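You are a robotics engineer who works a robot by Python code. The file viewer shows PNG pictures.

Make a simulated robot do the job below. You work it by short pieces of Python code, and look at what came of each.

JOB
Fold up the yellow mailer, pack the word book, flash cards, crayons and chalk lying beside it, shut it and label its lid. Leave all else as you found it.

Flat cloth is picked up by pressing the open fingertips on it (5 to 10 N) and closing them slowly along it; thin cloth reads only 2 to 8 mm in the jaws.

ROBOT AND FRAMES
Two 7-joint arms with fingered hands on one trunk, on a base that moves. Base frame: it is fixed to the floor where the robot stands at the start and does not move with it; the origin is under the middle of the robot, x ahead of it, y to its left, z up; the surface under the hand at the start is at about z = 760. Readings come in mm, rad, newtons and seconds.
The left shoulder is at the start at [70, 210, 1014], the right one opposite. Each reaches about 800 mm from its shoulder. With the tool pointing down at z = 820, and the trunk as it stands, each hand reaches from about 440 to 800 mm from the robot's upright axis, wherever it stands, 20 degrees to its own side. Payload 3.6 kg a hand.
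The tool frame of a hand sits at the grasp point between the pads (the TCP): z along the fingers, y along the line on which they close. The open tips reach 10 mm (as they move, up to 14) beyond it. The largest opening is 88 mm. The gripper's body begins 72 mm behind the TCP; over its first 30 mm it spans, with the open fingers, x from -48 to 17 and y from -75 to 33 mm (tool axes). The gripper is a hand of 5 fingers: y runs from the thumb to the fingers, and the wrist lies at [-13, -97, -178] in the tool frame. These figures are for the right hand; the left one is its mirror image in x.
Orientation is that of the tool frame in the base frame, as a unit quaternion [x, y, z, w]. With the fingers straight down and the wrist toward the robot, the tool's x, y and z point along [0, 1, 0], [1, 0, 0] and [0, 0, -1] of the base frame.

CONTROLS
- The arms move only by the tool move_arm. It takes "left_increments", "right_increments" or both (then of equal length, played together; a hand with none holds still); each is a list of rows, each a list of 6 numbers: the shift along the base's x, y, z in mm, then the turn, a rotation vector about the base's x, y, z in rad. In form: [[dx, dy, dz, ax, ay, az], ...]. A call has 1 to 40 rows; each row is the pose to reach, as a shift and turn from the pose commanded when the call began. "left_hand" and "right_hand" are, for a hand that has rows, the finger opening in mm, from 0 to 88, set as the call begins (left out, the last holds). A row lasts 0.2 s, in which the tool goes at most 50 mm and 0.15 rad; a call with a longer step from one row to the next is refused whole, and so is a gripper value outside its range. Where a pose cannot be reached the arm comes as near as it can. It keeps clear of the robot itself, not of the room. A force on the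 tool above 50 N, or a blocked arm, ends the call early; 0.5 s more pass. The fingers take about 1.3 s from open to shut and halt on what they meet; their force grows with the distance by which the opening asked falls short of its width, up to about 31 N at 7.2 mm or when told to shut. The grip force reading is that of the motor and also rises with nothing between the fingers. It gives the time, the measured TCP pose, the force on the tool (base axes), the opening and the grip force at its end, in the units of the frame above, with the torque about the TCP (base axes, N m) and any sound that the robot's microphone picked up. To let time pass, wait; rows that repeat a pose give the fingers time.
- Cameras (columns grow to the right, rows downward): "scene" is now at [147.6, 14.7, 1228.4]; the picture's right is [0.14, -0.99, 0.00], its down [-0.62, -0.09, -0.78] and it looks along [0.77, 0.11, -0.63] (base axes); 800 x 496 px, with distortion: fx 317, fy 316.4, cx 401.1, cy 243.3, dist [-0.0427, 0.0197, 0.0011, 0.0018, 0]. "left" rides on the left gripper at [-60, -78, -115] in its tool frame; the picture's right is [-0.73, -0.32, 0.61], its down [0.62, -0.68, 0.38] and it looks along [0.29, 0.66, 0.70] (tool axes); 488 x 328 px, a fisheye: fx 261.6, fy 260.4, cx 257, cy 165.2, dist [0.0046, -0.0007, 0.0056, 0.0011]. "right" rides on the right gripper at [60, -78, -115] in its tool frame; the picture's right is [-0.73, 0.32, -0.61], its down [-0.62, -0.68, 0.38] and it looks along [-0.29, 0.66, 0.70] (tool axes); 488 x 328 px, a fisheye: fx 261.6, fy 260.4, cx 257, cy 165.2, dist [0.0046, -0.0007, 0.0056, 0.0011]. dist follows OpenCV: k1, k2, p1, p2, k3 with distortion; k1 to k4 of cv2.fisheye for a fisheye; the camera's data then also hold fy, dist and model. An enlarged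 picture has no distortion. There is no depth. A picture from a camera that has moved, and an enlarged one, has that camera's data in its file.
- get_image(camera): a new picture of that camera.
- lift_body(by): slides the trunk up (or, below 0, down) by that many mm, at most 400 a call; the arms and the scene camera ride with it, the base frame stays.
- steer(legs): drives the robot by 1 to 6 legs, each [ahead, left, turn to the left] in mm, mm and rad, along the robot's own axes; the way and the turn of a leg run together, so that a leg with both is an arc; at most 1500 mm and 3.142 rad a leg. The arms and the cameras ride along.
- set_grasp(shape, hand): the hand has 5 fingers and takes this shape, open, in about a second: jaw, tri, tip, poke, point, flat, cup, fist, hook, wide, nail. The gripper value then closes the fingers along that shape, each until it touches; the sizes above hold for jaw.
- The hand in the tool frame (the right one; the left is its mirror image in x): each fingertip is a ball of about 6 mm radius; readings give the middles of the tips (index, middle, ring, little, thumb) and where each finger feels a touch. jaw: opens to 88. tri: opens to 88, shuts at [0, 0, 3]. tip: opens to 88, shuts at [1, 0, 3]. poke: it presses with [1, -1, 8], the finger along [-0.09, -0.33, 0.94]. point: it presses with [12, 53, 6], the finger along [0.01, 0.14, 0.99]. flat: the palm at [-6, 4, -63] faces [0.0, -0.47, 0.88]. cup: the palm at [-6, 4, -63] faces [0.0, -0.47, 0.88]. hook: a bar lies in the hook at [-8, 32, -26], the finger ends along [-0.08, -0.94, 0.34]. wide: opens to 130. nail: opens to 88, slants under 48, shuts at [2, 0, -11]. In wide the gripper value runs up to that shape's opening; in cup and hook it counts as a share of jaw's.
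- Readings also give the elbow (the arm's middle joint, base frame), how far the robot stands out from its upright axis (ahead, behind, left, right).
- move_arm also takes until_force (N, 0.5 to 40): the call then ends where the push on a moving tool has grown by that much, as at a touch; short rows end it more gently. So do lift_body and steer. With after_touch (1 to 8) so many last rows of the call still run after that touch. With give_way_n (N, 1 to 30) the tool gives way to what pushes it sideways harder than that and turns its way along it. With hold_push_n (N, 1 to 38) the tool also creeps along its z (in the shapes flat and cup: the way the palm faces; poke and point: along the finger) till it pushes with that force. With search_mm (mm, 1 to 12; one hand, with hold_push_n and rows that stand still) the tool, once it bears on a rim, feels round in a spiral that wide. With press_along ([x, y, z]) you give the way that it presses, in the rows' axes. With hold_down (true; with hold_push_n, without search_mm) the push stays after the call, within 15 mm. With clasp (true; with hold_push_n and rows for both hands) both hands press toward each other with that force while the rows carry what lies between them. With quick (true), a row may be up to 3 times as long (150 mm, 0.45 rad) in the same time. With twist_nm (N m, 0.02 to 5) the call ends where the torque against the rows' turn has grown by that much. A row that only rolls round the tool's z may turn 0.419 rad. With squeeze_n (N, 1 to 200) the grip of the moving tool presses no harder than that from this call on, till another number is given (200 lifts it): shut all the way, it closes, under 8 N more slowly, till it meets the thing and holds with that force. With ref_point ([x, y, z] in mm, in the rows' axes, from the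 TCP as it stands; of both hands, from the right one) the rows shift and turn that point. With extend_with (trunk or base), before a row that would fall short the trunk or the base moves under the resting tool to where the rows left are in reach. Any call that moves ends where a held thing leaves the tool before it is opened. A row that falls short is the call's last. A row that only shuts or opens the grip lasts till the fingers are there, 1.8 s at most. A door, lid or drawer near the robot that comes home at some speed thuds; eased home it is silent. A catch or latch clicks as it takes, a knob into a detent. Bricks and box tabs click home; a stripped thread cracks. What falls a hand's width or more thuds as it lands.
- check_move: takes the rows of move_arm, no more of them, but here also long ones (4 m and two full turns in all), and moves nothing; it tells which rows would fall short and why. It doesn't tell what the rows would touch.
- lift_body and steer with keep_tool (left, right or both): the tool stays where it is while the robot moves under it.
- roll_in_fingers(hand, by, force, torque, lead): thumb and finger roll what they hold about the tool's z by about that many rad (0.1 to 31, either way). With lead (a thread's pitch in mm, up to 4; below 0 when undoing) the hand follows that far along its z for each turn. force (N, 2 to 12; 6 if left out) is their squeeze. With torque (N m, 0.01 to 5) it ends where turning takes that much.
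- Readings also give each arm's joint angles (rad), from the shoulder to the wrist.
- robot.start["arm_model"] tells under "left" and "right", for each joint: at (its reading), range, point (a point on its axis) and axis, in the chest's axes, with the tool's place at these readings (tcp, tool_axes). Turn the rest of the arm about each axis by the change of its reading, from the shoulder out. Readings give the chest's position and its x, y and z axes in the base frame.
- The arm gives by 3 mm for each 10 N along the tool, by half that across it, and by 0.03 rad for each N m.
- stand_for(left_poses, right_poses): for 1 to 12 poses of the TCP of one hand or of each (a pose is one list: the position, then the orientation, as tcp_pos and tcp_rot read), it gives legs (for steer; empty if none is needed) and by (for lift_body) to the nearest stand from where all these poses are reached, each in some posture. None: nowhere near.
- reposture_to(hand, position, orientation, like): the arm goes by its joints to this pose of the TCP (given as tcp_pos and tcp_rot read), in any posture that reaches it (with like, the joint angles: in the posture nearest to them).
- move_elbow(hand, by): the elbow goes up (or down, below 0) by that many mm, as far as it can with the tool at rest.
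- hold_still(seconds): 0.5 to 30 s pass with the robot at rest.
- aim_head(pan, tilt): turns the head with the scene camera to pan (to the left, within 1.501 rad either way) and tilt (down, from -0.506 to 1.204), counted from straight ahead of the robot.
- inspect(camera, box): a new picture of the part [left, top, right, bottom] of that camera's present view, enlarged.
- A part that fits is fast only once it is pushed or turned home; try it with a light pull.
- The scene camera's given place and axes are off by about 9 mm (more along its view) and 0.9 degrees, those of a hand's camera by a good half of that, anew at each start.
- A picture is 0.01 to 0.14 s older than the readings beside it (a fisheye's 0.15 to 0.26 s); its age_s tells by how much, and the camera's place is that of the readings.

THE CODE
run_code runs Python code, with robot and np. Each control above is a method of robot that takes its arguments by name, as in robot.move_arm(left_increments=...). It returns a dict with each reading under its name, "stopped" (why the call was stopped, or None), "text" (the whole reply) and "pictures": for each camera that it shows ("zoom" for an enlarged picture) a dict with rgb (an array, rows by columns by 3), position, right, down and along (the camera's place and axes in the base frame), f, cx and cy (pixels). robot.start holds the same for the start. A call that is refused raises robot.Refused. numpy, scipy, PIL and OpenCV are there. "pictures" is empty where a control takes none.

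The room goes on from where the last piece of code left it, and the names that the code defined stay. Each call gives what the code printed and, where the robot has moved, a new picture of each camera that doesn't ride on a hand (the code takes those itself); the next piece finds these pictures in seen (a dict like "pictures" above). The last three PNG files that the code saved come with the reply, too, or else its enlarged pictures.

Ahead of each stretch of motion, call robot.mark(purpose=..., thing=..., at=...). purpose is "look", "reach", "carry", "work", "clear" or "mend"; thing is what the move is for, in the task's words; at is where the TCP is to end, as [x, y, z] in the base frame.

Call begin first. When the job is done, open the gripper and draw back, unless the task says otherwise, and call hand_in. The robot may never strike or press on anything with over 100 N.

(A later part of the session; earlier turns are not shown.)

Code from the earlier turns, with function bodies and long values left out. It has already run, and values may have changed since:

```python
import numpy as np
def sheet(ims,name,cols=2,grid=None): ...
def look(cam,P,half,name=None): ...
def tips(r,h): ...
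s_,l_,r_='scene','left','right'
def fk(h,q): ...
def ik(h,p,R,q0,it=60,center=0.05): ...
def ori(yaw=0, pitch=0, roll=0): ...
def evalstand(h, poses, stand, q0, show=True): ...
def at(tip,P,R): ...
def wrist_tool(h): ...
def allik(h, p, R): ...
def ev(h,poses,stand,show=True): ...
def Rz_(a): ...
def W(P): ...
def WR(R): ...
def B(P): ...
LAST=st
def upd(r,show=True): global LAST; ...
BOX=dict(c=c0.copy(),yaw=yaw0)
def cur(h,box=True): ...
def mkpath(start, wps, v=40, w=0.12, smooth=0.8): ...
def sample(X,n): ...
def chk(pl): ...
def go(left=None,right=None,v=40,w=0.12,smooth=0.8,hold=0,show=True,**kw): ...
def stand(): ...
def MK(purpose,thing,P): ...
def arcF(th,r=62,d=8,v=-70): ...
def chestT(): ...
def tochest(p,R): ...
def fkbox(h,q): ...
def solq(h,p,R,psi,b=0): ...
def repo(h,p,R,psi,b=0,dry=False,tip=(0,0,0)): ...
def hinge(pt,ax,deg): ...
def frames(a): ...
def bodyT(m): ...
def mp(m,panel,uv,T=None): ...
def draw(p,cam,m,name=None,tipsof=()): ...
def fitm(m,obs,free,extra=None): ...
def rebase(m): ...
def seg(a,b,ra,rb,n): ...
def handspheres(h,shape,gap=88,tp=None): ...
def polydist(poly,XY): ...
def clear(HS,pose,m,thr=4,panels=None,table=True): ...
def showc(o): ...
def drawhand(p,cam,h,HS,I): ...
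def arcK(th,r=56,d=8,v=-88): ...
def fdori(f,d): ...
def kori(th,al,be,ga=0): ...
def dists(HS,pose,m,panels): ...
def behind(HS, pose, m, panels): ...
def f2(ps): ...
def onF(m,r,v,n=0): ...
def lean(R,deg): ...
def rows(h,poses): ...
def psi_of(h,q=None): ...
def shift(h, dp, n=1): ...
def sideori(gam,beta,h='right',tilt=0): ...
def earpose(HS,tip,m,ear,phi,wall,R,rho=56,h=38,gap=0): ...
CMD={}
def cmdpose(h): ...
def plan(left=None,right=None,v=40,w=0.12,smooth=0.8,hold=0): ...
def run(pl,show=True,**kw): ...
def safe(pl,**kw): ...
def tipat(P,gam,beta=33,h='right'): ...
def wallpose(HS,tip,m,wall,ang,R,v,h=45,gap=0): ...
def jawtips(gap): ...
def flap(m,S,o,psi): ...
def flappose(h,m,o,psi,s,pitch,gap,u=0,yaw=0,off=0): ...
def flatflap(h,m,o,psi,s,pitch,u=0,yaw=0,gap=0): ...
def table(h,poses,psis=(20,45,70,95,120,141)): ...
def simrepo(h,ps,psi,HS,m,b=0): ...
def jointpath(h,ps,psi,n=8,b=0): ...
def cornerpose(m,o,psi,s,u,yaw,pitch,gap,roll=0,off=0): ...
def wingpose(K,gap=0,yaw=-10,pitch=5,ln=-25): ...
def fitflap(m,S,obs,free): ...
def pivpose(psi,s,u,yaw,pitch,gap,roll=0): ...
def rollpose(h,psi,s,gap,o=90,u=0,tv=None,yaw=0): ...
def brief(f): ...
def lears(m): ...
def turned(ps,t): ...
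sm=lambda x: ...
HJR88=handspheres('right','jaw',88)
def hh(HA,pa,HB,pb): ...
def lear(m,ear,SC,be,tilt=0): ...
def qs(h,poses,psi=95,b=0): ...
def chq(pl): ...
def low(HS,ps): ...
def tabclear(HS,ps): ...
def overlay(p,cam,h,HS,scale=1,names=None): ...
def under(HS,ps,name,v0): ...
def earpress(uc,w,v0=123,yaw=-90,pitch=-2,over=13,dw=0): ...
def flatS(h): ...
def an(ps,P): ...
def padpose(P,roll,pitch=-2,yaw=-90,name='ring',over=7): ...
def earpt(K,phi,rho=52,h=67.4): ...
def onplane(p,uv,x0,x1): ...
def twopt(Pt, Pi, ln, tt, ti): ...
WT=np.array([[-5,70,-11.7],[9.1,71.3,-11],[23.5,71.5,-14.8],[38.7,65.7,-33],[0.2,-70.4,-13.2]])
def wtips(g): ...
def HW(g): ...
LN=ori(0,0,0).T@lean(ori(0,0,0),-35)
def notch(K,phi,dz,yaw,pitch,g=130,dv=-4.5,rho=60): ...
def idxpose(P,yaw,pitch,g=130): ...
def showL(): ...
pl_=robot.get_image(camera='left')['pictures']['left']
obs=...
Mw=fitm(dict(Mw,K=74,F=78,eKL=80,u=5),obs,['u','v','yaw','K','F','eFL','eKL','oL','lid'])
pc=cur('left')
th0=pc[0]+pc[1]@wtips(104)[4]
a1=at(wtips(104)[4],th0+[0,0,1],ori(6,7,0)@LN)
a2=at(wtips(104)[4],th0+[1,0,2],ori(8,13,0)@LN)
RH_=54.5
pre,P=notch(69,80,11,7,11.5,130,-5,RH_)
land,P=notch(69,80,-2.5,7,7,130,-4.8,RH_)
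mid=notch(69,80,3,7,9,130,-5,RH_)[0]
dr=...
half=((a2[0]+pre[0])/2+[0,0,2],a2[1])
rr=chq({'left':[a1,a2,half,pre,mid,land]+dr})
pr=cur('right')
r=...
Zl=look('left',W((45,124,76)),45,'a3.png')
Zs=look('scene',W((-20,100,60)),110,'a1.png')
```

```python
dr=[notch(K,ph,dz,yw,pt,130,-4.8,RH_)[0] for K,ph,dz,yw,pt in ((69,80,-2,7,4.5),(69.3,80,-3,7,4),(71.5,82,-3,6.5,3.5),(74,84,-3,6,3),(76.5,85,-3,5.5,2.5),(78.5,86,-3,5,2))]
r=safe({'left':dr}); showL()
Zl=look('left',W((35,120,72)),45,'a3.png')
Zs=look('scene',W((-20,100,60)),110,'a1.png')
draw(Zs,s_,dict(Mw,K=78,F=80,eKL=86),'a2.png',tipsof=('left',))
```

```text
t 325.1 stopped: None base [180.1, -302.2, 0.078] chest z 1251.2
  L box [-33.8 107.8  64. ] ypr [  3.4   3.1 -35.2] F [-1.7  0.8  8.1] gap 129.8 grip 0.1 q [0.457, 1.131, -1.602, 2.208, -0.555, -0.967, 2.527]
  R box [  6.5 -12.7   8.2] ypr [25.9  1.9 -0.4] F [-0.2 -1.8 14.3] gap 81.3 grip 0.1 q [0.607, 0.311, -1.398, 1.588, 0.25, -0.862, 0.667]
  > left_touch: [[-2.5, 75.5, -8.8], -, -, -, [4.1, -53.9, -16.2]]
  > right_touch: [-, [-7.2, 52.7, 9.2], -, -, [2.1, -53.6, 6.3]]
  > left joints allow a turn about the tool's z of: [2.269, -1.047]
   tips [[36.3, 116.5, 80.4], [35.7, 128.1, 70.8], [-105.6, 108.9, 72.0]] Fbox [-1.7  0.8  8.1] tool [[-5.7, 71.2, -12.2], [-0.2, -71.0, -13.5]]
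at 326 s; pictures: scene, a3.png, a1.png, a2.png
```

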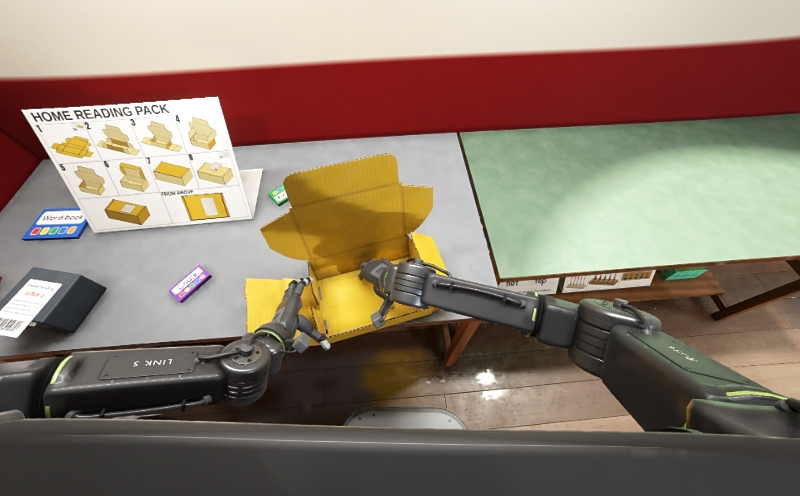

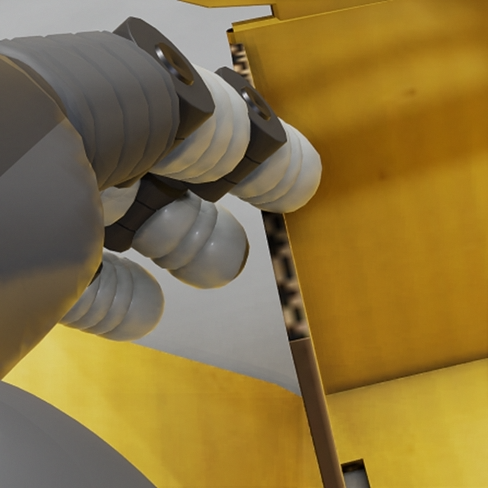

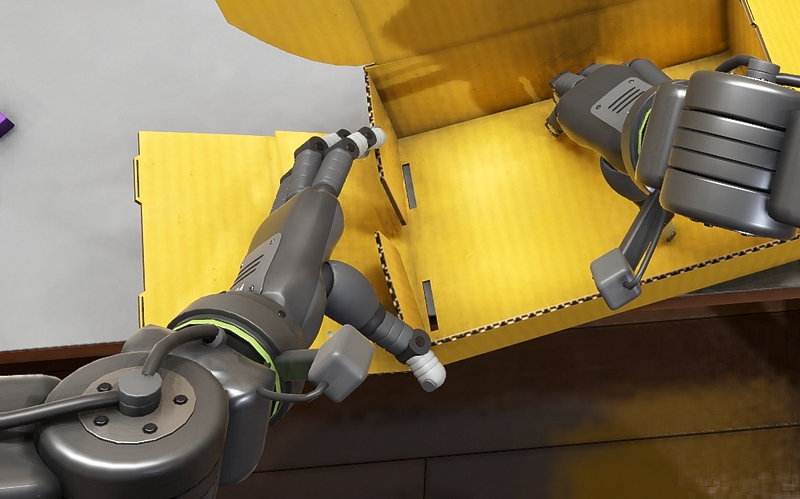

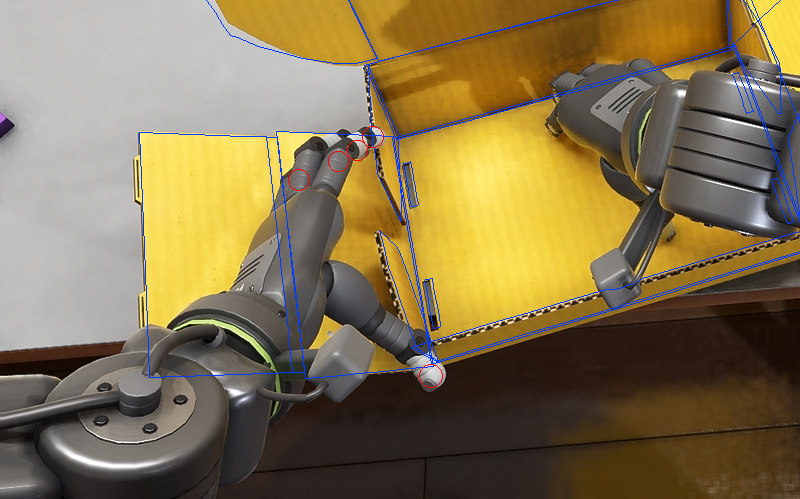

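```python
pcm=cmdpose('left'); ip=pcm[0]+pcm[1]@WT[0]; print('cmd idx',np.round(ip,1))
tg=at(WT[0],ip+[0,0,0],ori(5,0,0)@LN)
MK('mend','mailer front and back walls',tg[0])
r=run({'left':[tg]*4},left_hand=113,squeeze_n=4); showL()
Zl=look('left',W((30,118,68)),45,'a3.png')
Zs=look('scene',W((-20,100,60)),110,'a1.png')
draw(Zs,s_,dict(Mw,K=84,F=87,eKL=88),'a2.png',tipsof=('left',))
```

```text
cmd idx [ 36.4 114.5  76.6]
t 327.0 stopped: None base [180.1, -302.2, 0.078] chest z 1251.2
  L box [-35.  105.4  66.6] ypr [  4.8   0.6 -35.3] F [-3.6 -0.   7. ] gap 122.1 grip 4.1 q [0.469, 1.141, -1.599, 2.218, -0.506, -0.944, 2.517]
  R box [  5.9 -13.2   8.8] ypr [25.8  2.  -0.4] F [ 1.2 -0.9 15.7] gap 80.1 grip 0.0 q [0.607, 0.309, -1.396, 1.587, 0.246, -0.862, 0.668]
  > left_mean force: [-2.41, -0.74, 6.57]
  > left_touch: [[-3.7, 69.5, -5.0], -, -, -, [1.3, -56.6, -10.4]]
  > right_mean force: [1.72, -0.74, 14.99]
  > right_touch: [-, [-7.6, 49.7, 8.8], -, -, [1.9, -55.0, 5.5]]
  > left joints allow a turn about the tool's z of: [1.047, -1.222]
   tips [[29.8, 109.8, 78.6], [26.2, 120.9, 66.6], [-101.7, 103.7, 73.9]] Fbox [-3.6 -0.   7. ] tool [[-7.8, 65.0, -8.5], [-1.1, -66.5, -8.9]]
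at 327 s; pictures: scene, a3.png, a1.png, a2.png
```

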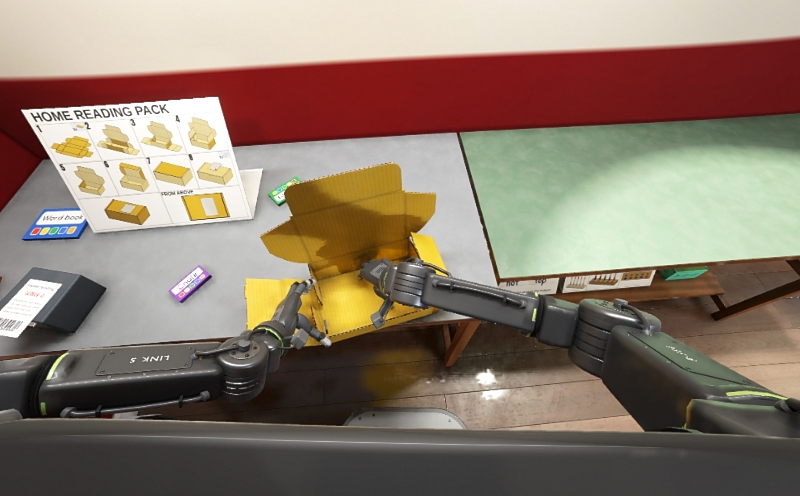

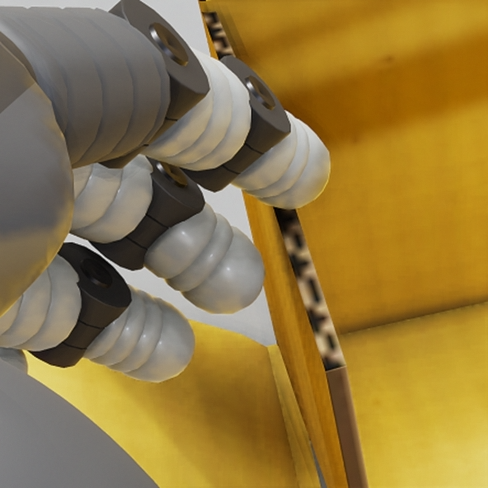

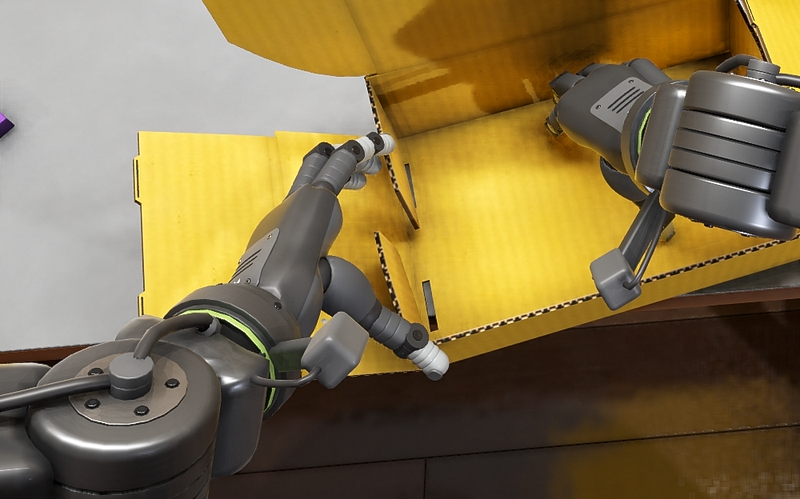

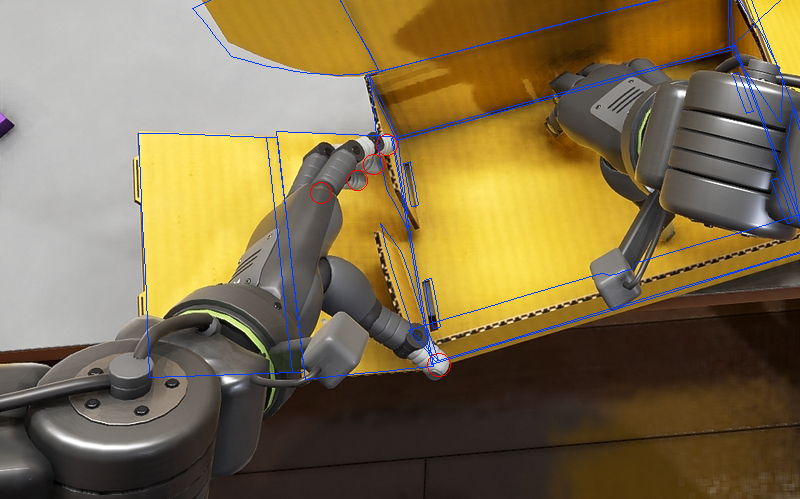

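```python
pcm=cmdpose('left')
tg=(pcm[0]+[1,2.5,-1.5],pcm[1])
r=run({'left':[tg]*4},left_hand=104,squeeze_n=6.5); showL()
Zl=look('left',W((30,118,68)),45,'a3.png')
Zs=look('scene',W((0,20,50)),170,'a1.png')
draw(Zs,s_,dict(Mw,K=89,F=88,eKL=92,lid=2),'a2.png',tipsof=('left',))
```

```text
t 330.9 stopped: None base [180.1, -302.2, 0.078] chest z 1251.2
  L box [-34.4 108.2  64.5] ypr [  4.6   0.9 -35.5] F [-3.1 -0.7  7.4] gap 107.9 grip 6.4 q [0.466, 1.143, -1.599, 2.211, -0.515, -0.937, 2.525]
  R box [  4.2 -12.1   8.8] ypr [25.9  1.6 -0.4] F [-0.5 -0.7 16.1] gap 79.2 grip 0.2 q [0.611, 0.309, -1.4, 1.587, 0.257, -0.866, 0.663]
  > left_mean force: [-3.49, -1.69, 8.11]
  > left_touch: [[-5.8, 65.2, 0.1], -, -, -, [0.2, -50.9, -13.4]]
  > right_mean force: [0.27, -1.13, 15.64]
  > right_touch: [-, [-7.0, 52.2, 8.5], -, -, [2.3, -54.5, 6.1]]
  > left joints allow a turn about the tool's z of: [1.047, -1.222]
   tips [[24.4, 109.2, 73.4], [21.8, 121.4, 60.1], [-93.5, 104.4, 67.7]] Fbox [-3.1 -0.7  7.4] tool [[-8.2, 58.7, -4.2], [-1.0, -59.2, -4.1]]
at 331 s; pictures: scene, a3.png, a1.png, a2.png
```

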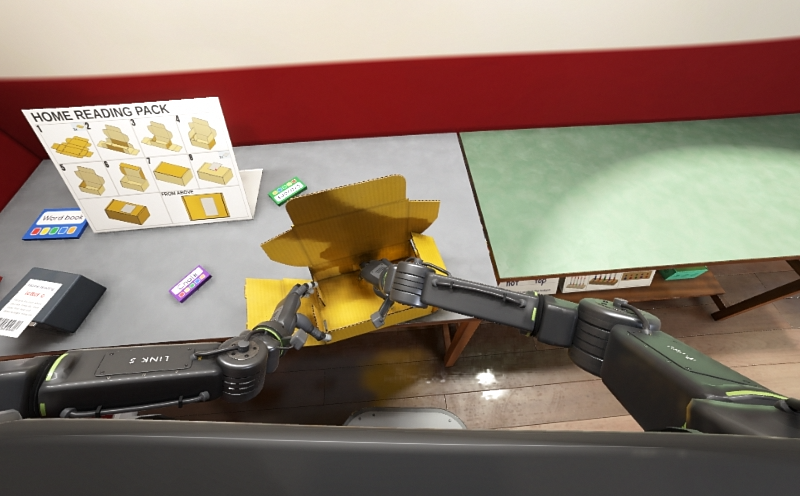

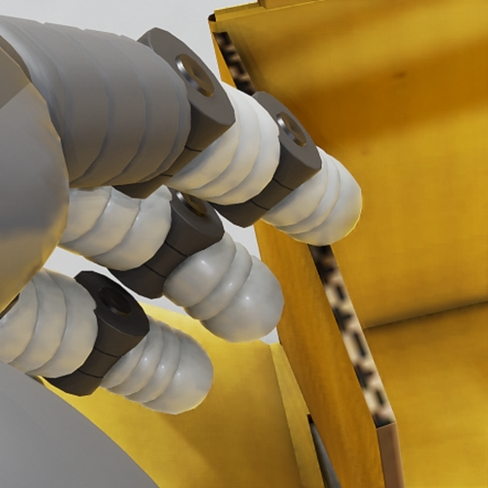

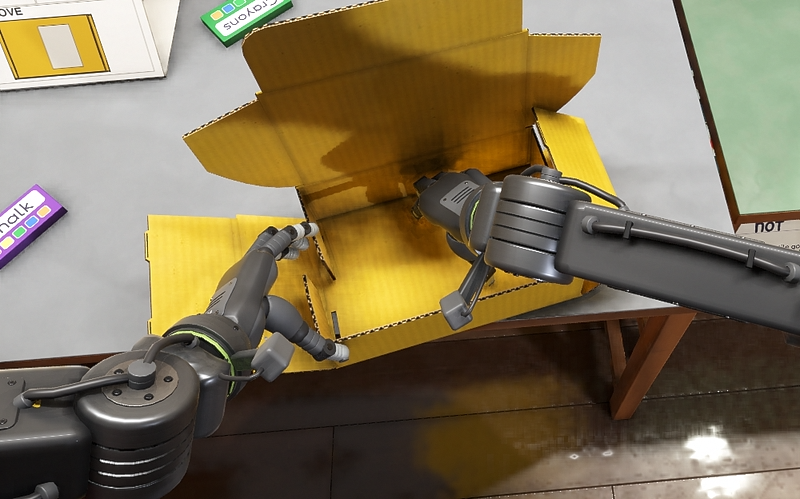

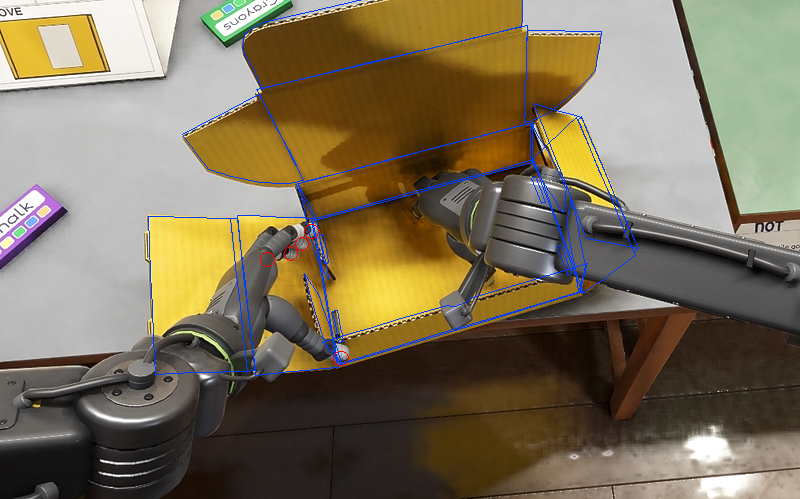

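```python
Zc=look('scene',W((0,-120,60)),90,'a1.png')
Zr=robot.get_image(camera='right')['pictures']['right']
pl_=robot.get_image(camera='left')['pictures']['left']
obs=[(s_,Zs,'lid',(301.5,107.5),(258,94)),(s_,Zs,'lid',(301.5,-107.5),(526,27)),(s_,Zs,'F',(-151.5,116,-1.5),(335,342)),(s_,Zs,'iL',(71.5,273.2),(147,216)),(s_,Zs,'K',(151.7,116,-1.5),(296,187)),(s_,Zs,'eFL',(-133.5,187.7,-1.5),(305,275)),(s_,Zs,'base',(-76.5,118.5,-1.5),(339,367)),(s_,Zs,'base',(-76.5,-118.5,-1.5),(585,293))]
Mw=fitm(dict(Mw,K=89,F=87,lid=2,eKL=98),obs,['u','v','yaw','K','F','lid','oL'])
draw(Zc,s_,Mw,'a2.png')
sheet([draw(pl_,l_,Mw).resize((732,492)),draw(Zr,r_,Mw).resize((732,492))],'a3.png')
```

```text
{'u': -0.3, 'v': -1.5, 'yaw': 0.8, 'K': 90.9, 'F': 89.0, 'lid': -0.0, 'oL': 36.4} res mm [ 0.1 -0.   1.9 -0.8 -7.6  1.3  2.7  1.6  0.6 -0.1  0.3  0.5  1.8  0.3  0.3 -2.8]
at 334 s; pictures: a1.png, a2.png, a3.png
```

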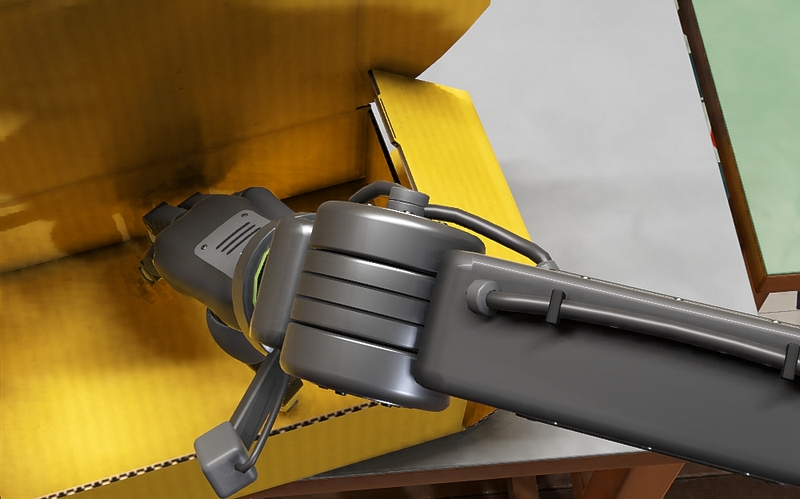

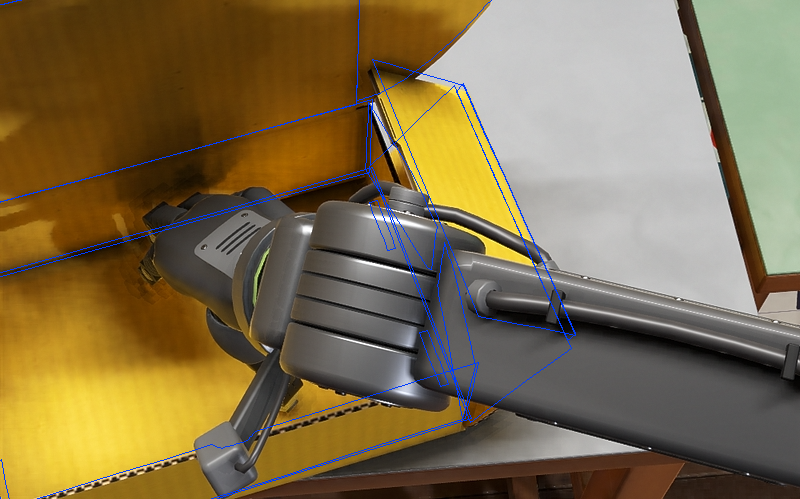

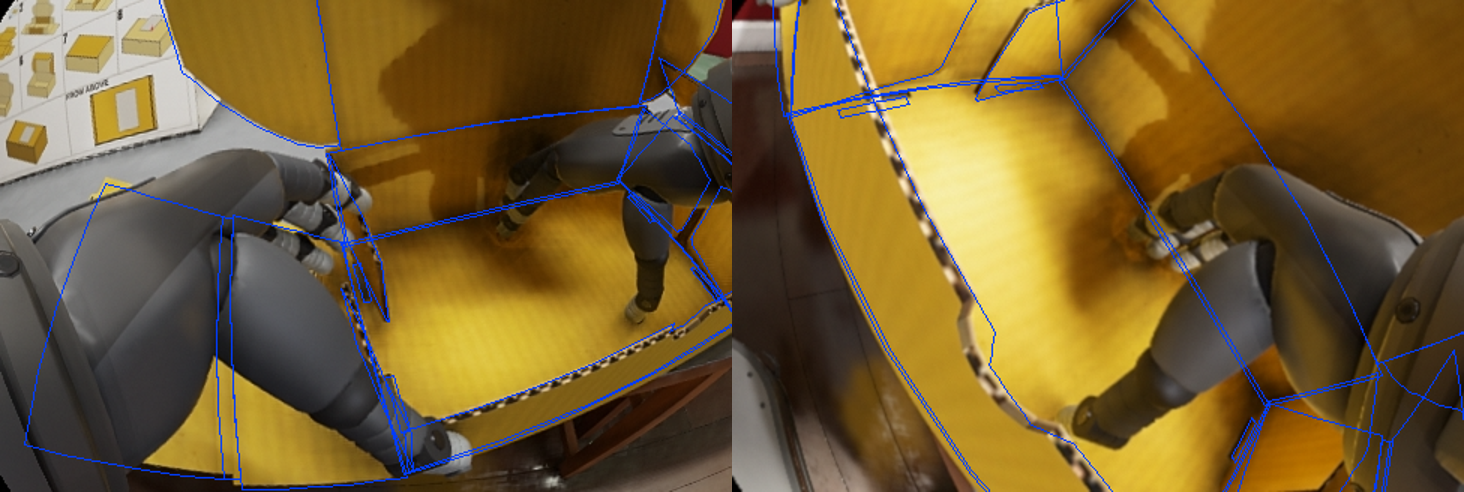

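```python
obs=[(s_,Zs,'lid',(301.5,107.5),(258,94)),(s_,Zs,'lid',(301.5,-107.5),(526,27)),(s_,Zs,'iL',(71.5,273.2),(147,216)),(s_,Zs,'K',(151.7,116,-1.5),(296,187)),(s_,Zs,'eFL',(-133.5,187.7,-1.5),(305,275)),(s_,Zs,'base',(-76.5,118.5,-1.5),(339,367)),(s_,Zc,'base',(-76.5,-118.5,-1.5),(466,426)),
     (s_,Zc,'iR',(71.5,-273.2,-1.5),(372,69)),(s_,Zc,'oR',(78,-194,-3),(469,93))]
Mw=fitm(dict(Mw,oR=51,bR=10,iR=73),obs,['u','v','yaw','K','F','lid','oL','oR','iR']); rebase(Mw)
def flap2(m,S,o,psi):
    b=10+max(0,min(12,(psi-83)*0.22)) if psi<=137 else psi-115
    mm=dict(m); mm['o'+S]=o; mm['b'+S]=b; mm['i'+S]=psi-b; return mm
def fingerpose(h,m,o,psi,s,gap,pitch,u=-1,off=0,yaw=0):
    S='R' if h=='right' else 'L'; sv=-1 if h=='right' else 1
    mm=flap2(m,S,o,psi); tp=jawtips(gap)*[-sv,1,1]
    P=mp(mm,'i'+S,[(u,sv*(200.5+s),-9.2-off)])[0]
    ps=at(tp[1],P,ori(-sv*(90+yaw),pitch,0))
    print(o,psi,'tcp',np.round(ps[0],1),'finger',np.round(P),'thumb',np.round(ps[0]+ps[1]@tp[4],1),showc(clear(handspheres(h,'jaw',gap),ps,mm,3)))
    return ps
o0,p0_=Mw['oR'],Mw['bR']+Mw['iR']
G=54
pre=fingerpose('right',Mw,o0,p0_,50,88,16,off=22)
P1=fingerpose('right',Mw,o0,p0_,50,G,16,off=3)
P2=fingerpose('right',Mw,68,p0_+8,51,G,17)
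P3=fingerpose('right',Mw,84,p0_+20,52,G,18)
P4=fingerpose('right',Mw,90,120,53,G,13)
fingerpose('right',Mw,90,137,53,42,5);fingerpose('right',Mw,90,158,52,28,0);fingerpose('right',Mw,90,179,50,10,0)
pr=cur('right')
wp=[(pr[0]+[0,0,25],pr[1],16),(np.array([-6,-20,110.]),ori(32,2,0),36),(np.array([-12,-75,160.]),ori(62,8,0),40),(pre[0]+[0,8,22],pre[1],36),(pre[0],pre[1],20)]
plR=plan(right=wp,v=36,w=0.12,smooth=0.7)
print(len(plR['right']),[showc(clear(HJR88,a,Mw,6)) for a in plR['right'][2:]],min(hh(HW(108),cur('left'),HJR88,a) for a in plR['right']))
chq({'right':plR['right']+[P1,P2,P3,P4]})
```

```text
{'u': -0.8, 'v': 0.1, 'yaw': 0.2, 'K': 91.4, 'F': 90.7, 'lid': -0.9, 'oL': 35.9, 'oR': 48.1, 'iR': 83.1} res mm [-0.9 -0.7  1.5  0.3  1.3  0.7 -0.3  0.1 -1.3 -0.5 -0.8  0.3  0.9 -0.8  1.1  1.1 -1.5 -0.6]
{'c': array([ 579.32, -192.2 ,  761.8 ]), 'yaw': np.float64(0.3999845853796909)} stand [-411.6   53.5  -18.3  489.4]
48.1195284677291 93.08648609330248 tcp [ -10.  -200.6  103.9] finger [  -1. -152.  115.] thumb [ -10.  -248.4   89.2] 
48.1195284677291 93.08648609330248 tcp [ -10.  -173.4   97.4] finger [  -1. -140.  100.] thumb [ -10.  -204.    82.9] middle_tip/iR:2.7
68 101.08648609330248 tcp [ -10.  -132.6   89. ] finger [ -1. -99.  92.] thumb [ -10.  -162.9   73.9] middle_tip/iR:-0.3 index_tip/iR:0.2 ring_tip/iR:2.7
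84 113.08648609330248 tcp [ -10.  -106.7   68.3] finger [ -1. -73.  72.] thumb [ -10.  -136.7   52.7] middle_tip/iR:-0.3 index_tip/iR:-0.2 thumb_tip/eFR:1 ring_tip/iR:2.2
90 120 tcp [ -10.  -100.4   59.5] finger [ -1. -67.  60.] thumb [ -10.  -131.7   46.6] thumb_tip/eFR:-4 thumb/eFR:-0.7 index_tip/iR:-0.3 middle_tip/iR:-0.3 ring_tip/iR:1.9
90 137 tcp [ -10.  -101.8   51.1] finger [ -1. -74.  47.] thumb [ -10.  -128.7   42.7] thumb_tip/eFR:-7 thumb/eFR:-4.3 index_tip/iR:-0.4 middle_tip/iR:-0.3 ring_tip/iR:1.5 thumb_tip/oR:1.7
90 158 tcp [ -10.  -107.4   39.8] finger [ -1. -87.  33.] thumb [ -10.  -128.1   34.1] thumb_tip/eFR:-7.5 thumb/eFR:-4.9 index_tip/iR:-0.5 middle_tip/iR:-0.3 ring_tip/iR:0.8 thumb_tip/oR:1.1
90 179 tcp [ -10.  -115.1   31.4] finger [  -1. -104.   27.] thumb [ -10.  -127.    27.2] thumb_tip/eFR:-8.3 thumb/eFR:-5 index_tip/iR:-0.4 middle_tip/iR:-0.3 ring_tip/iR:-0.2 thumb_tip/oR:-0 little_tip/iR:1.5
17 ['little_tip/K:3.6 little/K:3.7', '', '', '', '', '', '', '', '', '', '', '', '', '', ''] (77, 'cam', 'cam')
every row is in reach
at 336 s; pictures: scene
```

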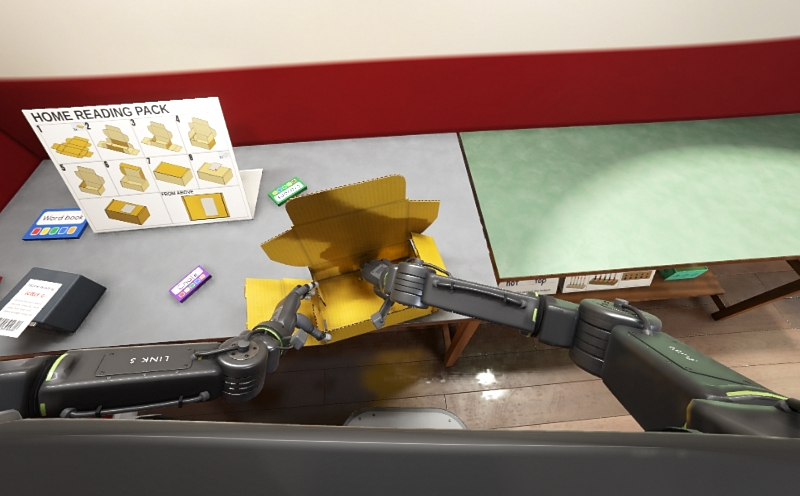

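```python
pre=(np.array([-10,-182,114.]),pre[1])
wp=[(pr[0]+[-3,0,25],pr[1],16),(np.array([-8,-20,110.]),ori(32,2,0),36),(np.array([-12,-75,158.]),ori(62,8,0),40),(pre[0]+[0,12,26],pre[1],36),(pre[0],pre[1],20)]
plR=plan(right=wp,v=36,w=0.12,smooth=0.7)
print([showc(clear(HJR88,a,Mw,6)) for a in plR['right'][2:]])
MK('reach','mailer right inner wall',pre[0])
r=safe(plR); showL()
Zs=look('scene',W((0,0,50)),190,'a1.png')
draw(Zs,s_,Mw,'a2.png',tipsof=('left','right'))
Zr=robot.get_image(camera='right')['pictures']['right']; draw(Zr,r_,Mw,None,('right',)).resize((976,656)).save('a3.png')
```

```text
['', '', '', '', '', '', '', '', '', '', '', '', '', '', '']
t 339.8 stopped: None base [180.1, -302.2, 0.078] chest z 1250.6
  L box [-30.7 108.2  64.6] ypr [  4.2   1.3 -35.4] F [-1.4  0.9  7.7] gap 97.3 grip 0.7 q [0.464, 1.145, -1.597, 2.211, -0.524, -0.941, 2.527]
  R box [ -13.6 -183.4  114.2] ypr [89.9 15.9 -0.1] F [ 0.3  0.1 -0.4] gap 87.2 grip 0.1 q [0.909, 0.707, -1.295, 1.412, 2.072, -1.126, -1.546]
  > left_touch: [[-7.0, 63.7, 0.6], -, -, -, [-1.2, -48.3, -11.0]]
  > right joints allow a turn about the tool's z of: [0.873, -1.571]
   tips [[27.7, 105.8, 73.3], [19.5, 118.6, 59.3], [-85.8, 105.1, 65.1]] Fbox [-1.4  0.9  7.7] tool [[-10.5, 58.1, -1.9], [0.5, -55.1, -2.3]]
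at 340 s; pictures: scene, a1.png, a2.png, a3.png
```

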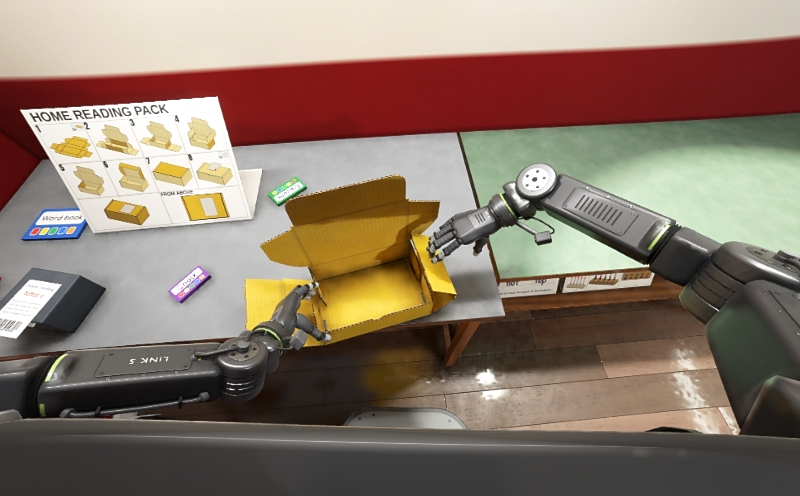

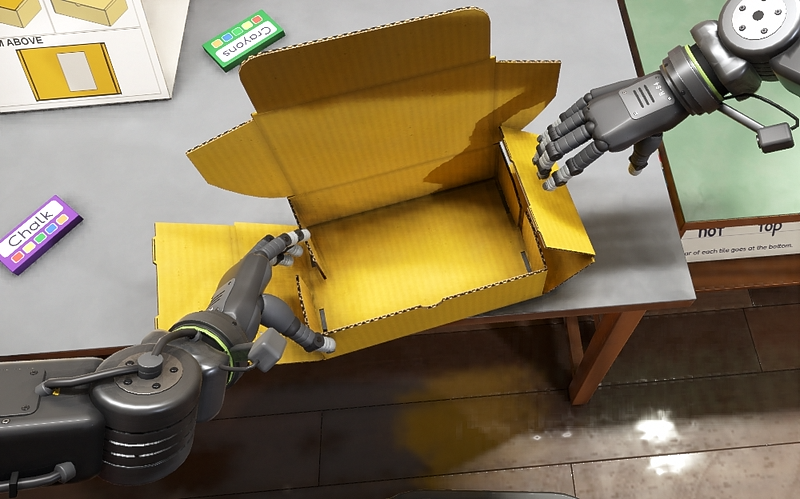

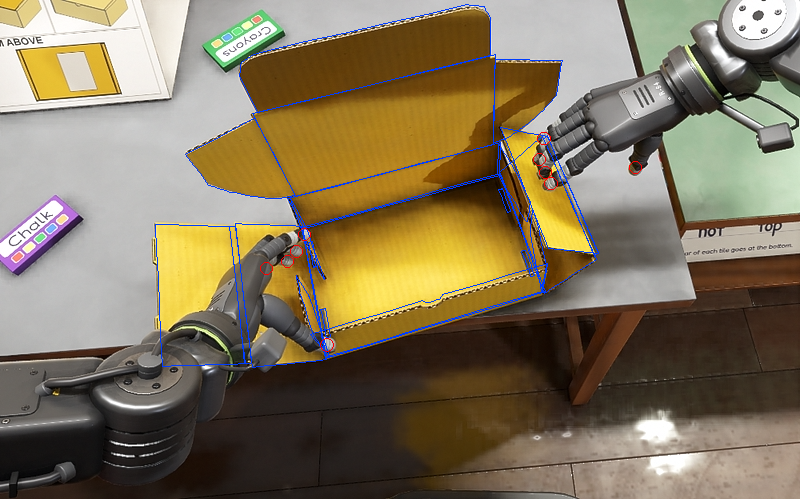

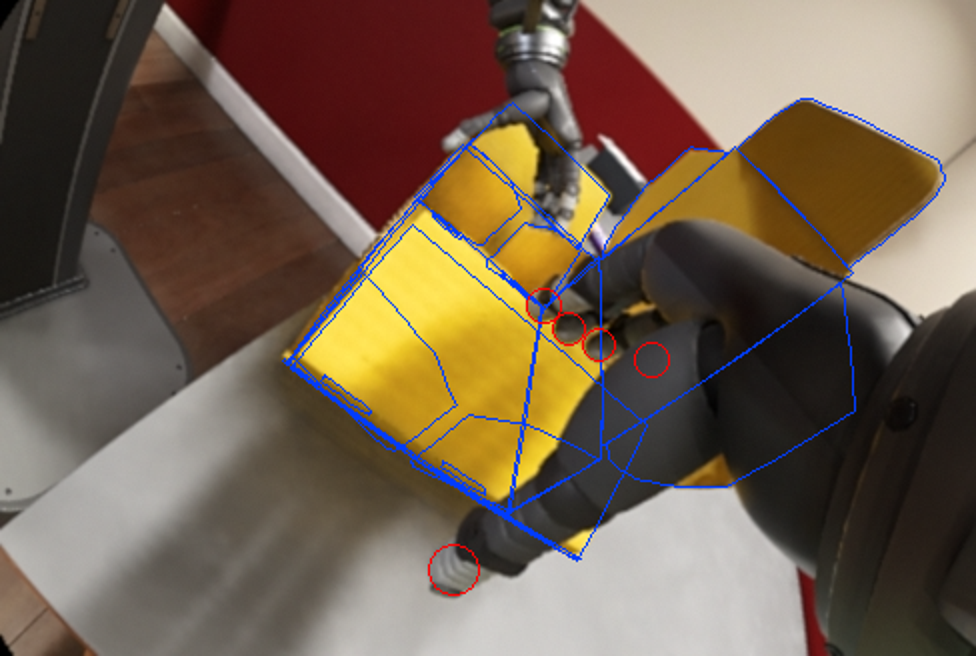

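```python
wp=[(P1[0],P1[1],10),(P2[0],P2[1],11),(P3[0],P3[1],9),(P4[0]+[0,1,0],P4[1],6)]
plR=plan(right=wp,v=12,w=0.08,smooth=0.6); n=len(plR['right']); print(n)
pcm=cmdpose('left')
plR['left']=[(pcm[0]+[0,3*min(1,(i+1)/4),0],pcm[1]) for i in range(n)]
MK('work','mailer right inner wall',P4[0])
r=safe(plR,right_hand=G,squeeze_n=6.5); showL()
Zs=look('scene',W((0,0,50)),190,'a1.png')
draw(Zs,s_,flap2(Mw,'R',90,120),'a2.png',tipsof=('left','right'))
Zl=look('left',W((0,-90,50)),100,'a3.png')
```

```text
14
t 343.2 stopped: None base [180.1, -302.2, 0.078] chest z 1250.2
  L box [-31.7 110.4  64.8] ypr [  4.4   1.  -35.4] F [-0.6  0.4  7.4] gap 97.3 grip 0.6 q [0.463, 1.154, -1.595, 2.215, -0.524, -0.932, 2.531]
  R box [ -9.2 -99.6  62. ] ypr [90.3 13.4 -0.2] F [ 0.2 -3.6  7.1] gap 55.6 grip 5.0 q [0.869, 0.52, -1.391, 1.368, 1.936, -0.96, -1.456]
  > left_touch: [[-7.0, 63.3, 1.2], -, -, -, [-0.9, -48.4, -10.5]]
  > right_touch: [[4.7, 31.0, 7.9], [-9.2, 34.3, 10.1], -, -, [-0.5, -31.9, 2.3]]
  > left joints allow a turn about the tool's z of: [1.047, -1.222]
  > right joints allow a turn about the tool's z of: [0.524, -1.92]
   tips [[26.7, 108.0, 73.3], [18.4, 120.8, 59.3], [-86.2, 105.1, 65.4]] Fbox [-0.6  0.4  7.4] tool [[-10.5, 58.1, -1.9], [-1.2, -54.7, -0.8]]
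at 343 s; pictures: scene, a1.png, a2.png, a3.png
```

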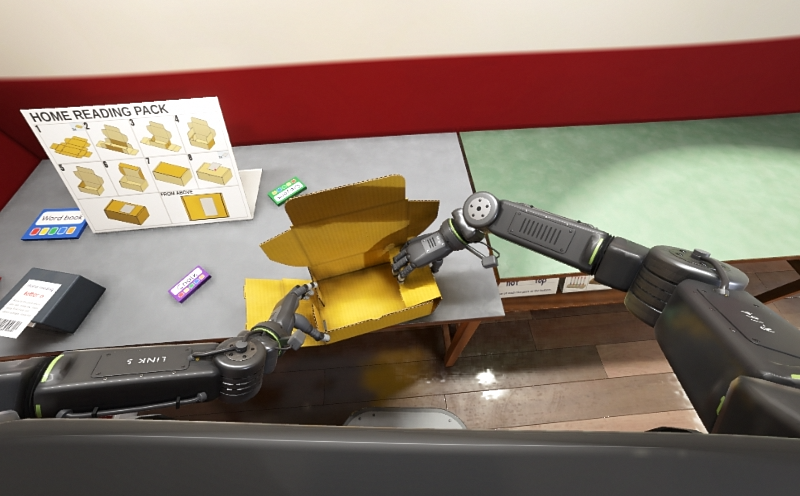

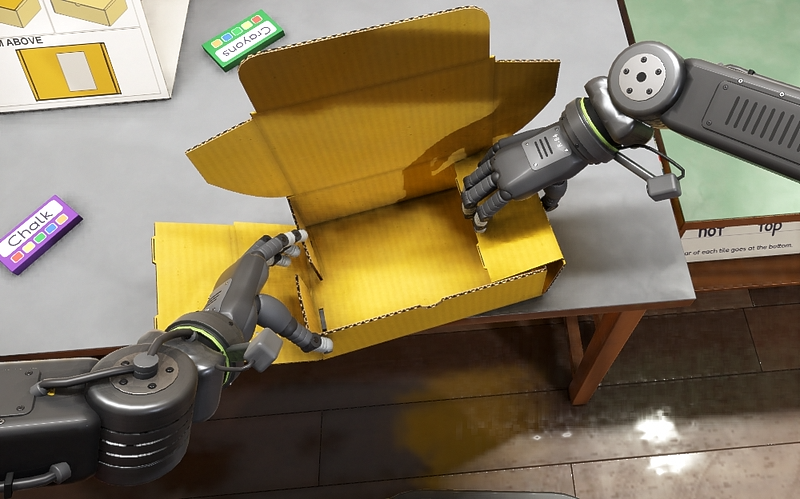

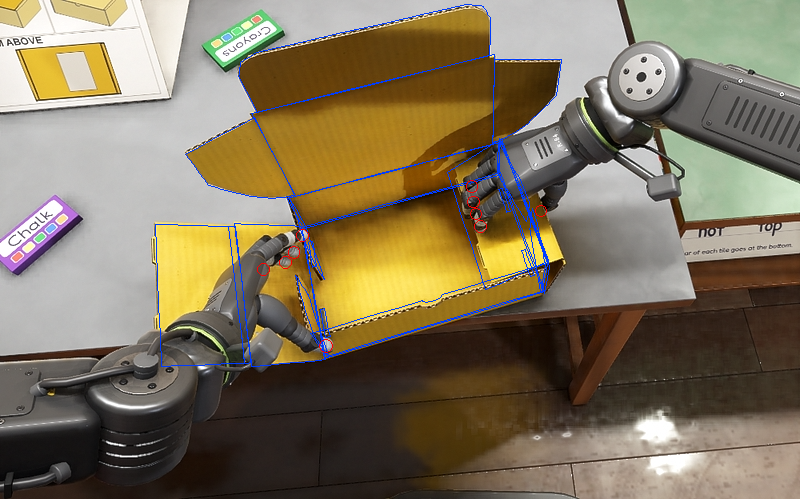

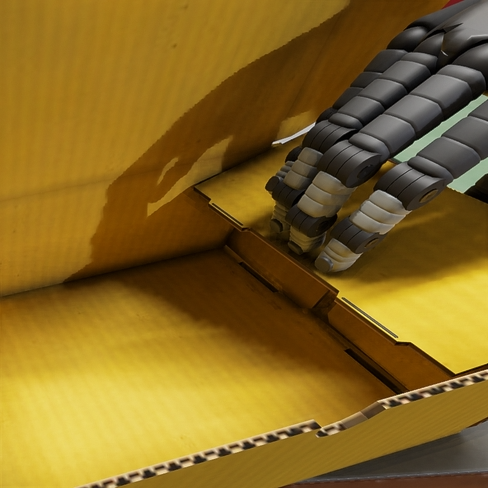

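```python
def showR():
    print('   Rtips',np.round(B(tips(LAST,'right')),1)[[0,1,4]].tolist(),'Fbox',np.round(Rz_(BOX['yaw']).T@np.array(LAST['right_force']),1),[l for l in LAST['text'].split('\n') if 'sound' in l or 'heard' in l or 'click' in l])
def thumbpose(P,pitch,gap,h='right'):
    sv=-1 if h=='right' else 1
    return at(jawtips(gap)[4]*[-sv,1,1],np.array(P,float),ori(-sv*90,pitch,0))
a=[thumbpose((-10,-129,47.5),13,54),thumbpose((-10,-126.5,48),13,54),thumbpose((-10,-126,48),11,54),thumbpose((-10,-126,48),8,54)]
r=safe({'right':a}); showR()
Zs=look('scene',W((0,-60,50)),130,'a1.png')
draw(Zs,s_,flap2(Mw,'R',90,122),'a2.png',tipsof=('right',))
Zr=robot.get_image(camera='right')['pictures']['right']; draw(Zr,r_,flap2(Mw,'R',90,122),None,('right',)).resize((976,656)).save('a3.png')
```

```text
t 344.7 stopped: None base [180.1, -302.2, 0.078] chest z 1250.2
  L box [-31.4 110.8  64.9] ypr [  4.4   1.2 -35.4] F [-1.3  0.6  6.5] gap 97.3 grip 0.5 q [0.463, 1.155, -1.595, 2.217, -0.525, -0.934, 2.531]
  R box [-10.  -94.3  58.9] ypr [90.2  7.9  0. ] F [ 0.3 -2.7  1.4] gap 51.1 grip 0.7 q [0.915, 0.503, -1.454, 1.41, 1.82, -0.927, -1.316]
  > left_touch: [[-6.5, 63.2, 0.5], -, -, -, [-0.8, -48.1, -11.1]]
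  > right_touch: [-, [-8.7, 29.9, 9.8], -, -, [0.6, -29.6, 2.3]]
  > right joints allow a turn about the tool's z of: [0.524, -2.094]
   Rtips [[-15.1, -63.5, 60.2], [-1.6, -62.9, 60.2], [-10.0, -128.7, 53.2]] Fbox [ 0.3 -2.7  1.4] []
at 345 s; pictures: scene, a1.png, a2.png, a3.png
```

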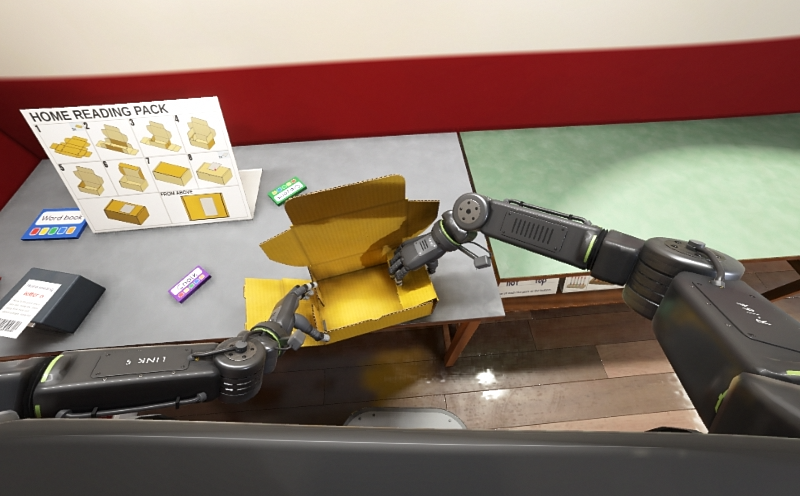

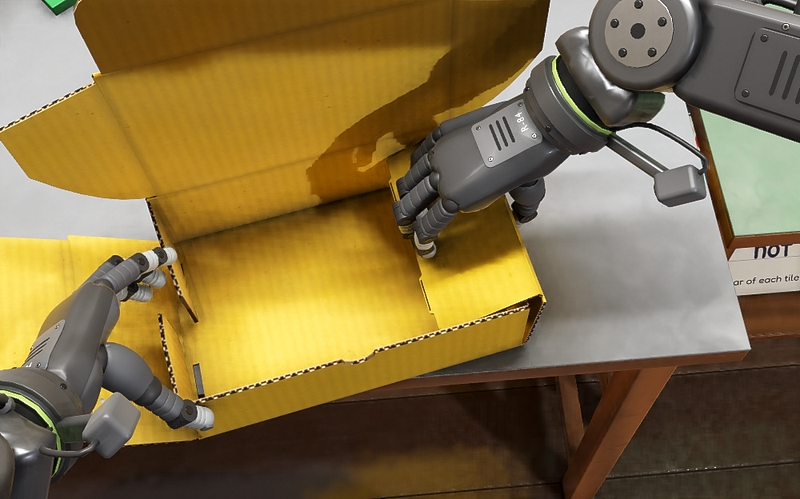

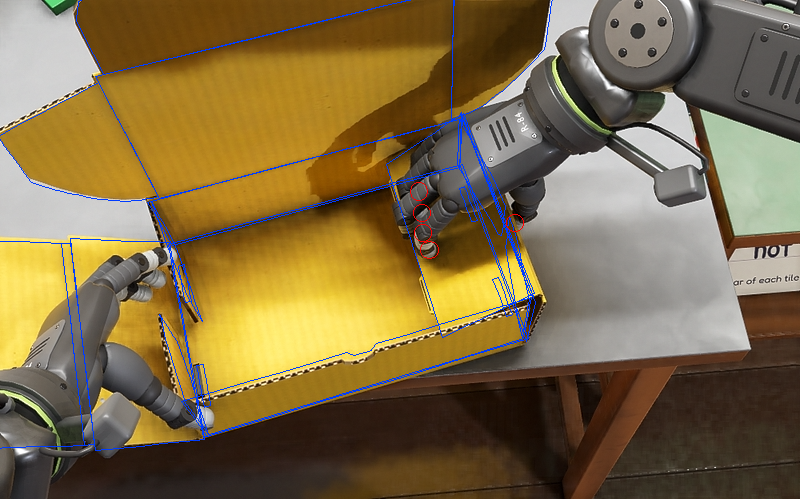

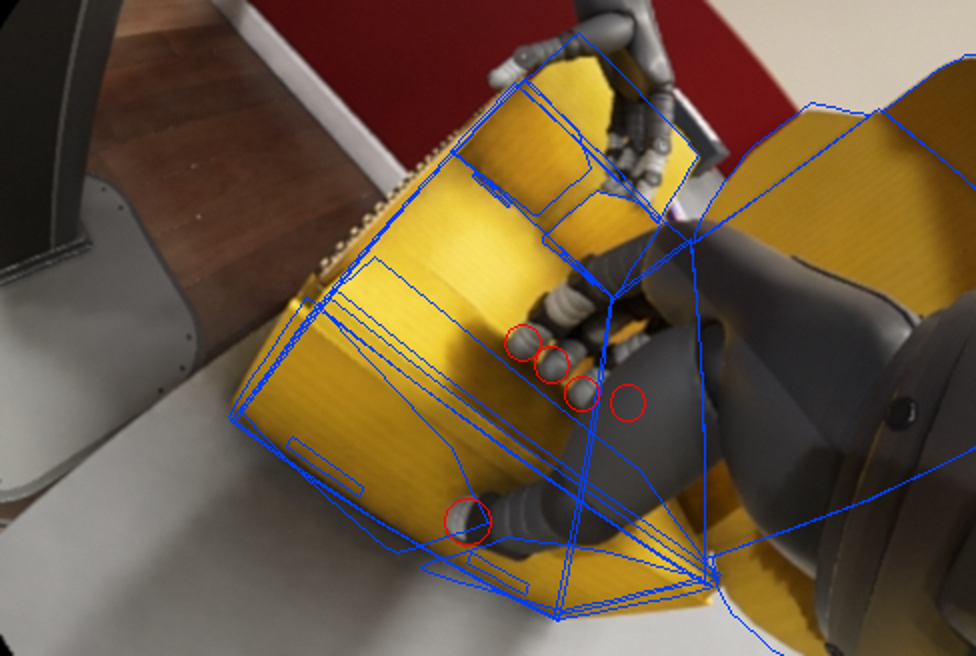

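```python
a=[thumbpose((-10,-124.5,48),6,46),thumbpose((-10,-124.5,45),4,42),thumbpose((-10,-124.5,44),4,42)]
r=safe({'right':a},right_hand=42); showR()
if r['stopped'] is None:
    a=[thumbpose((-10,-124.5,40),2,33),thumbpose((-10,-124.5,36),1,29),thumbpose((-10,-124.5,35),1,29)]
    r=safe({'right':a},right_hand=29); showR()
Zs=look('scene',W((0,-60,50)),130,'a1.png')
draw(Zs,s_,flap2(Mw,'R',90,155),'a2.png',tipsof=('right',))
Zl=look('left',W((0,-100,40)),90,'a3.png')
```

```text
t 345.6 stopped: None base [180.1, -302.2, 0.078] chest z 1250.2
  L box [-31.5 110.8  64.9] ypr [  4.3   1.1 -35.5] F [-1.2 -1.1  6.7] gap 97.3 grip 0.6 q [0.463, 1.155, -1.595, 2.215, -0.525, -0.932, 2.531]
  R box [ -9.5 -98.2  54.4] ypr [90.1  4.2 -0.3] F [ 1.  -3.3  6. ] gap 44.8 grip 6.6 q [0.941, 0.499, -1.492, 1.429, 1.749, -0.916, -1.244]
  > left_touch: [[-6.3, 62.9, 1.7], -, -, -, [-1.2, -47.9, -11.0]]
  > right_touch: [[5.0, 24.0, 6.7], [-8.9, 28.6, 8.4], -, -, [-0.2, -25.7, 2.1]]
  > right joints allow a turn about the tool's z of: [1.92, -2.094]
   Rtips [[-15.0, -70.9, 53.7], [0.2, -70.5, 53.4], [-9.3, -127.5, 48.8]] Fbox [ 1.  -3.3  6. ] []
t 346.9 stopped: stopped in row 3 (left hand): the held thing left the tool; the commanded pose is now the measured one base [180.1, -302.2, 0.078] chest z 1250.6
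  L box [-30.2 112.1  65.5] ypr [  3.8   1.8 -35.5] F [-0.2 -0.2  3.9] gap 104.4 grip 0.0 q [0.461, 1.155, -1.593, 2.213, -0.536, -0.934, 2.534]
  R box [ -8.9 -98.2  54.2] ypr [90.5  3.  -0.6] F [-2.4  0.7  6.4] gap 44.6 grip 4.9 q [0.96, 0.494, -1.522, 1.426, 1.749, -0.902, -1.241]
  > left_touch: [[-3.3, 63.5, 1.1], -, -, -, -]
  > right_touch: [[5.8, 27.1, 6.9], [-6.7, 28.6, 8.7], [-24.8, 24.0, 5.9], -, [-0.1, -23.6, 3.4]]
  > right joints allow a turn about the tool's z of: [1.92, -2.094]
  > stopped in row 3 (left hand): the held thing left the tool; the commanded pose is now the measured one
   Rtips [[-15.5, -70.7, 51.7], [-0.0, -67.9, 52.9], [-8.9, -126.5, 49.4]] Fbox [-2.4  0.7  6.4] []
at 347 s; pictures: scene, a1.png, a2.png, a3.png
```

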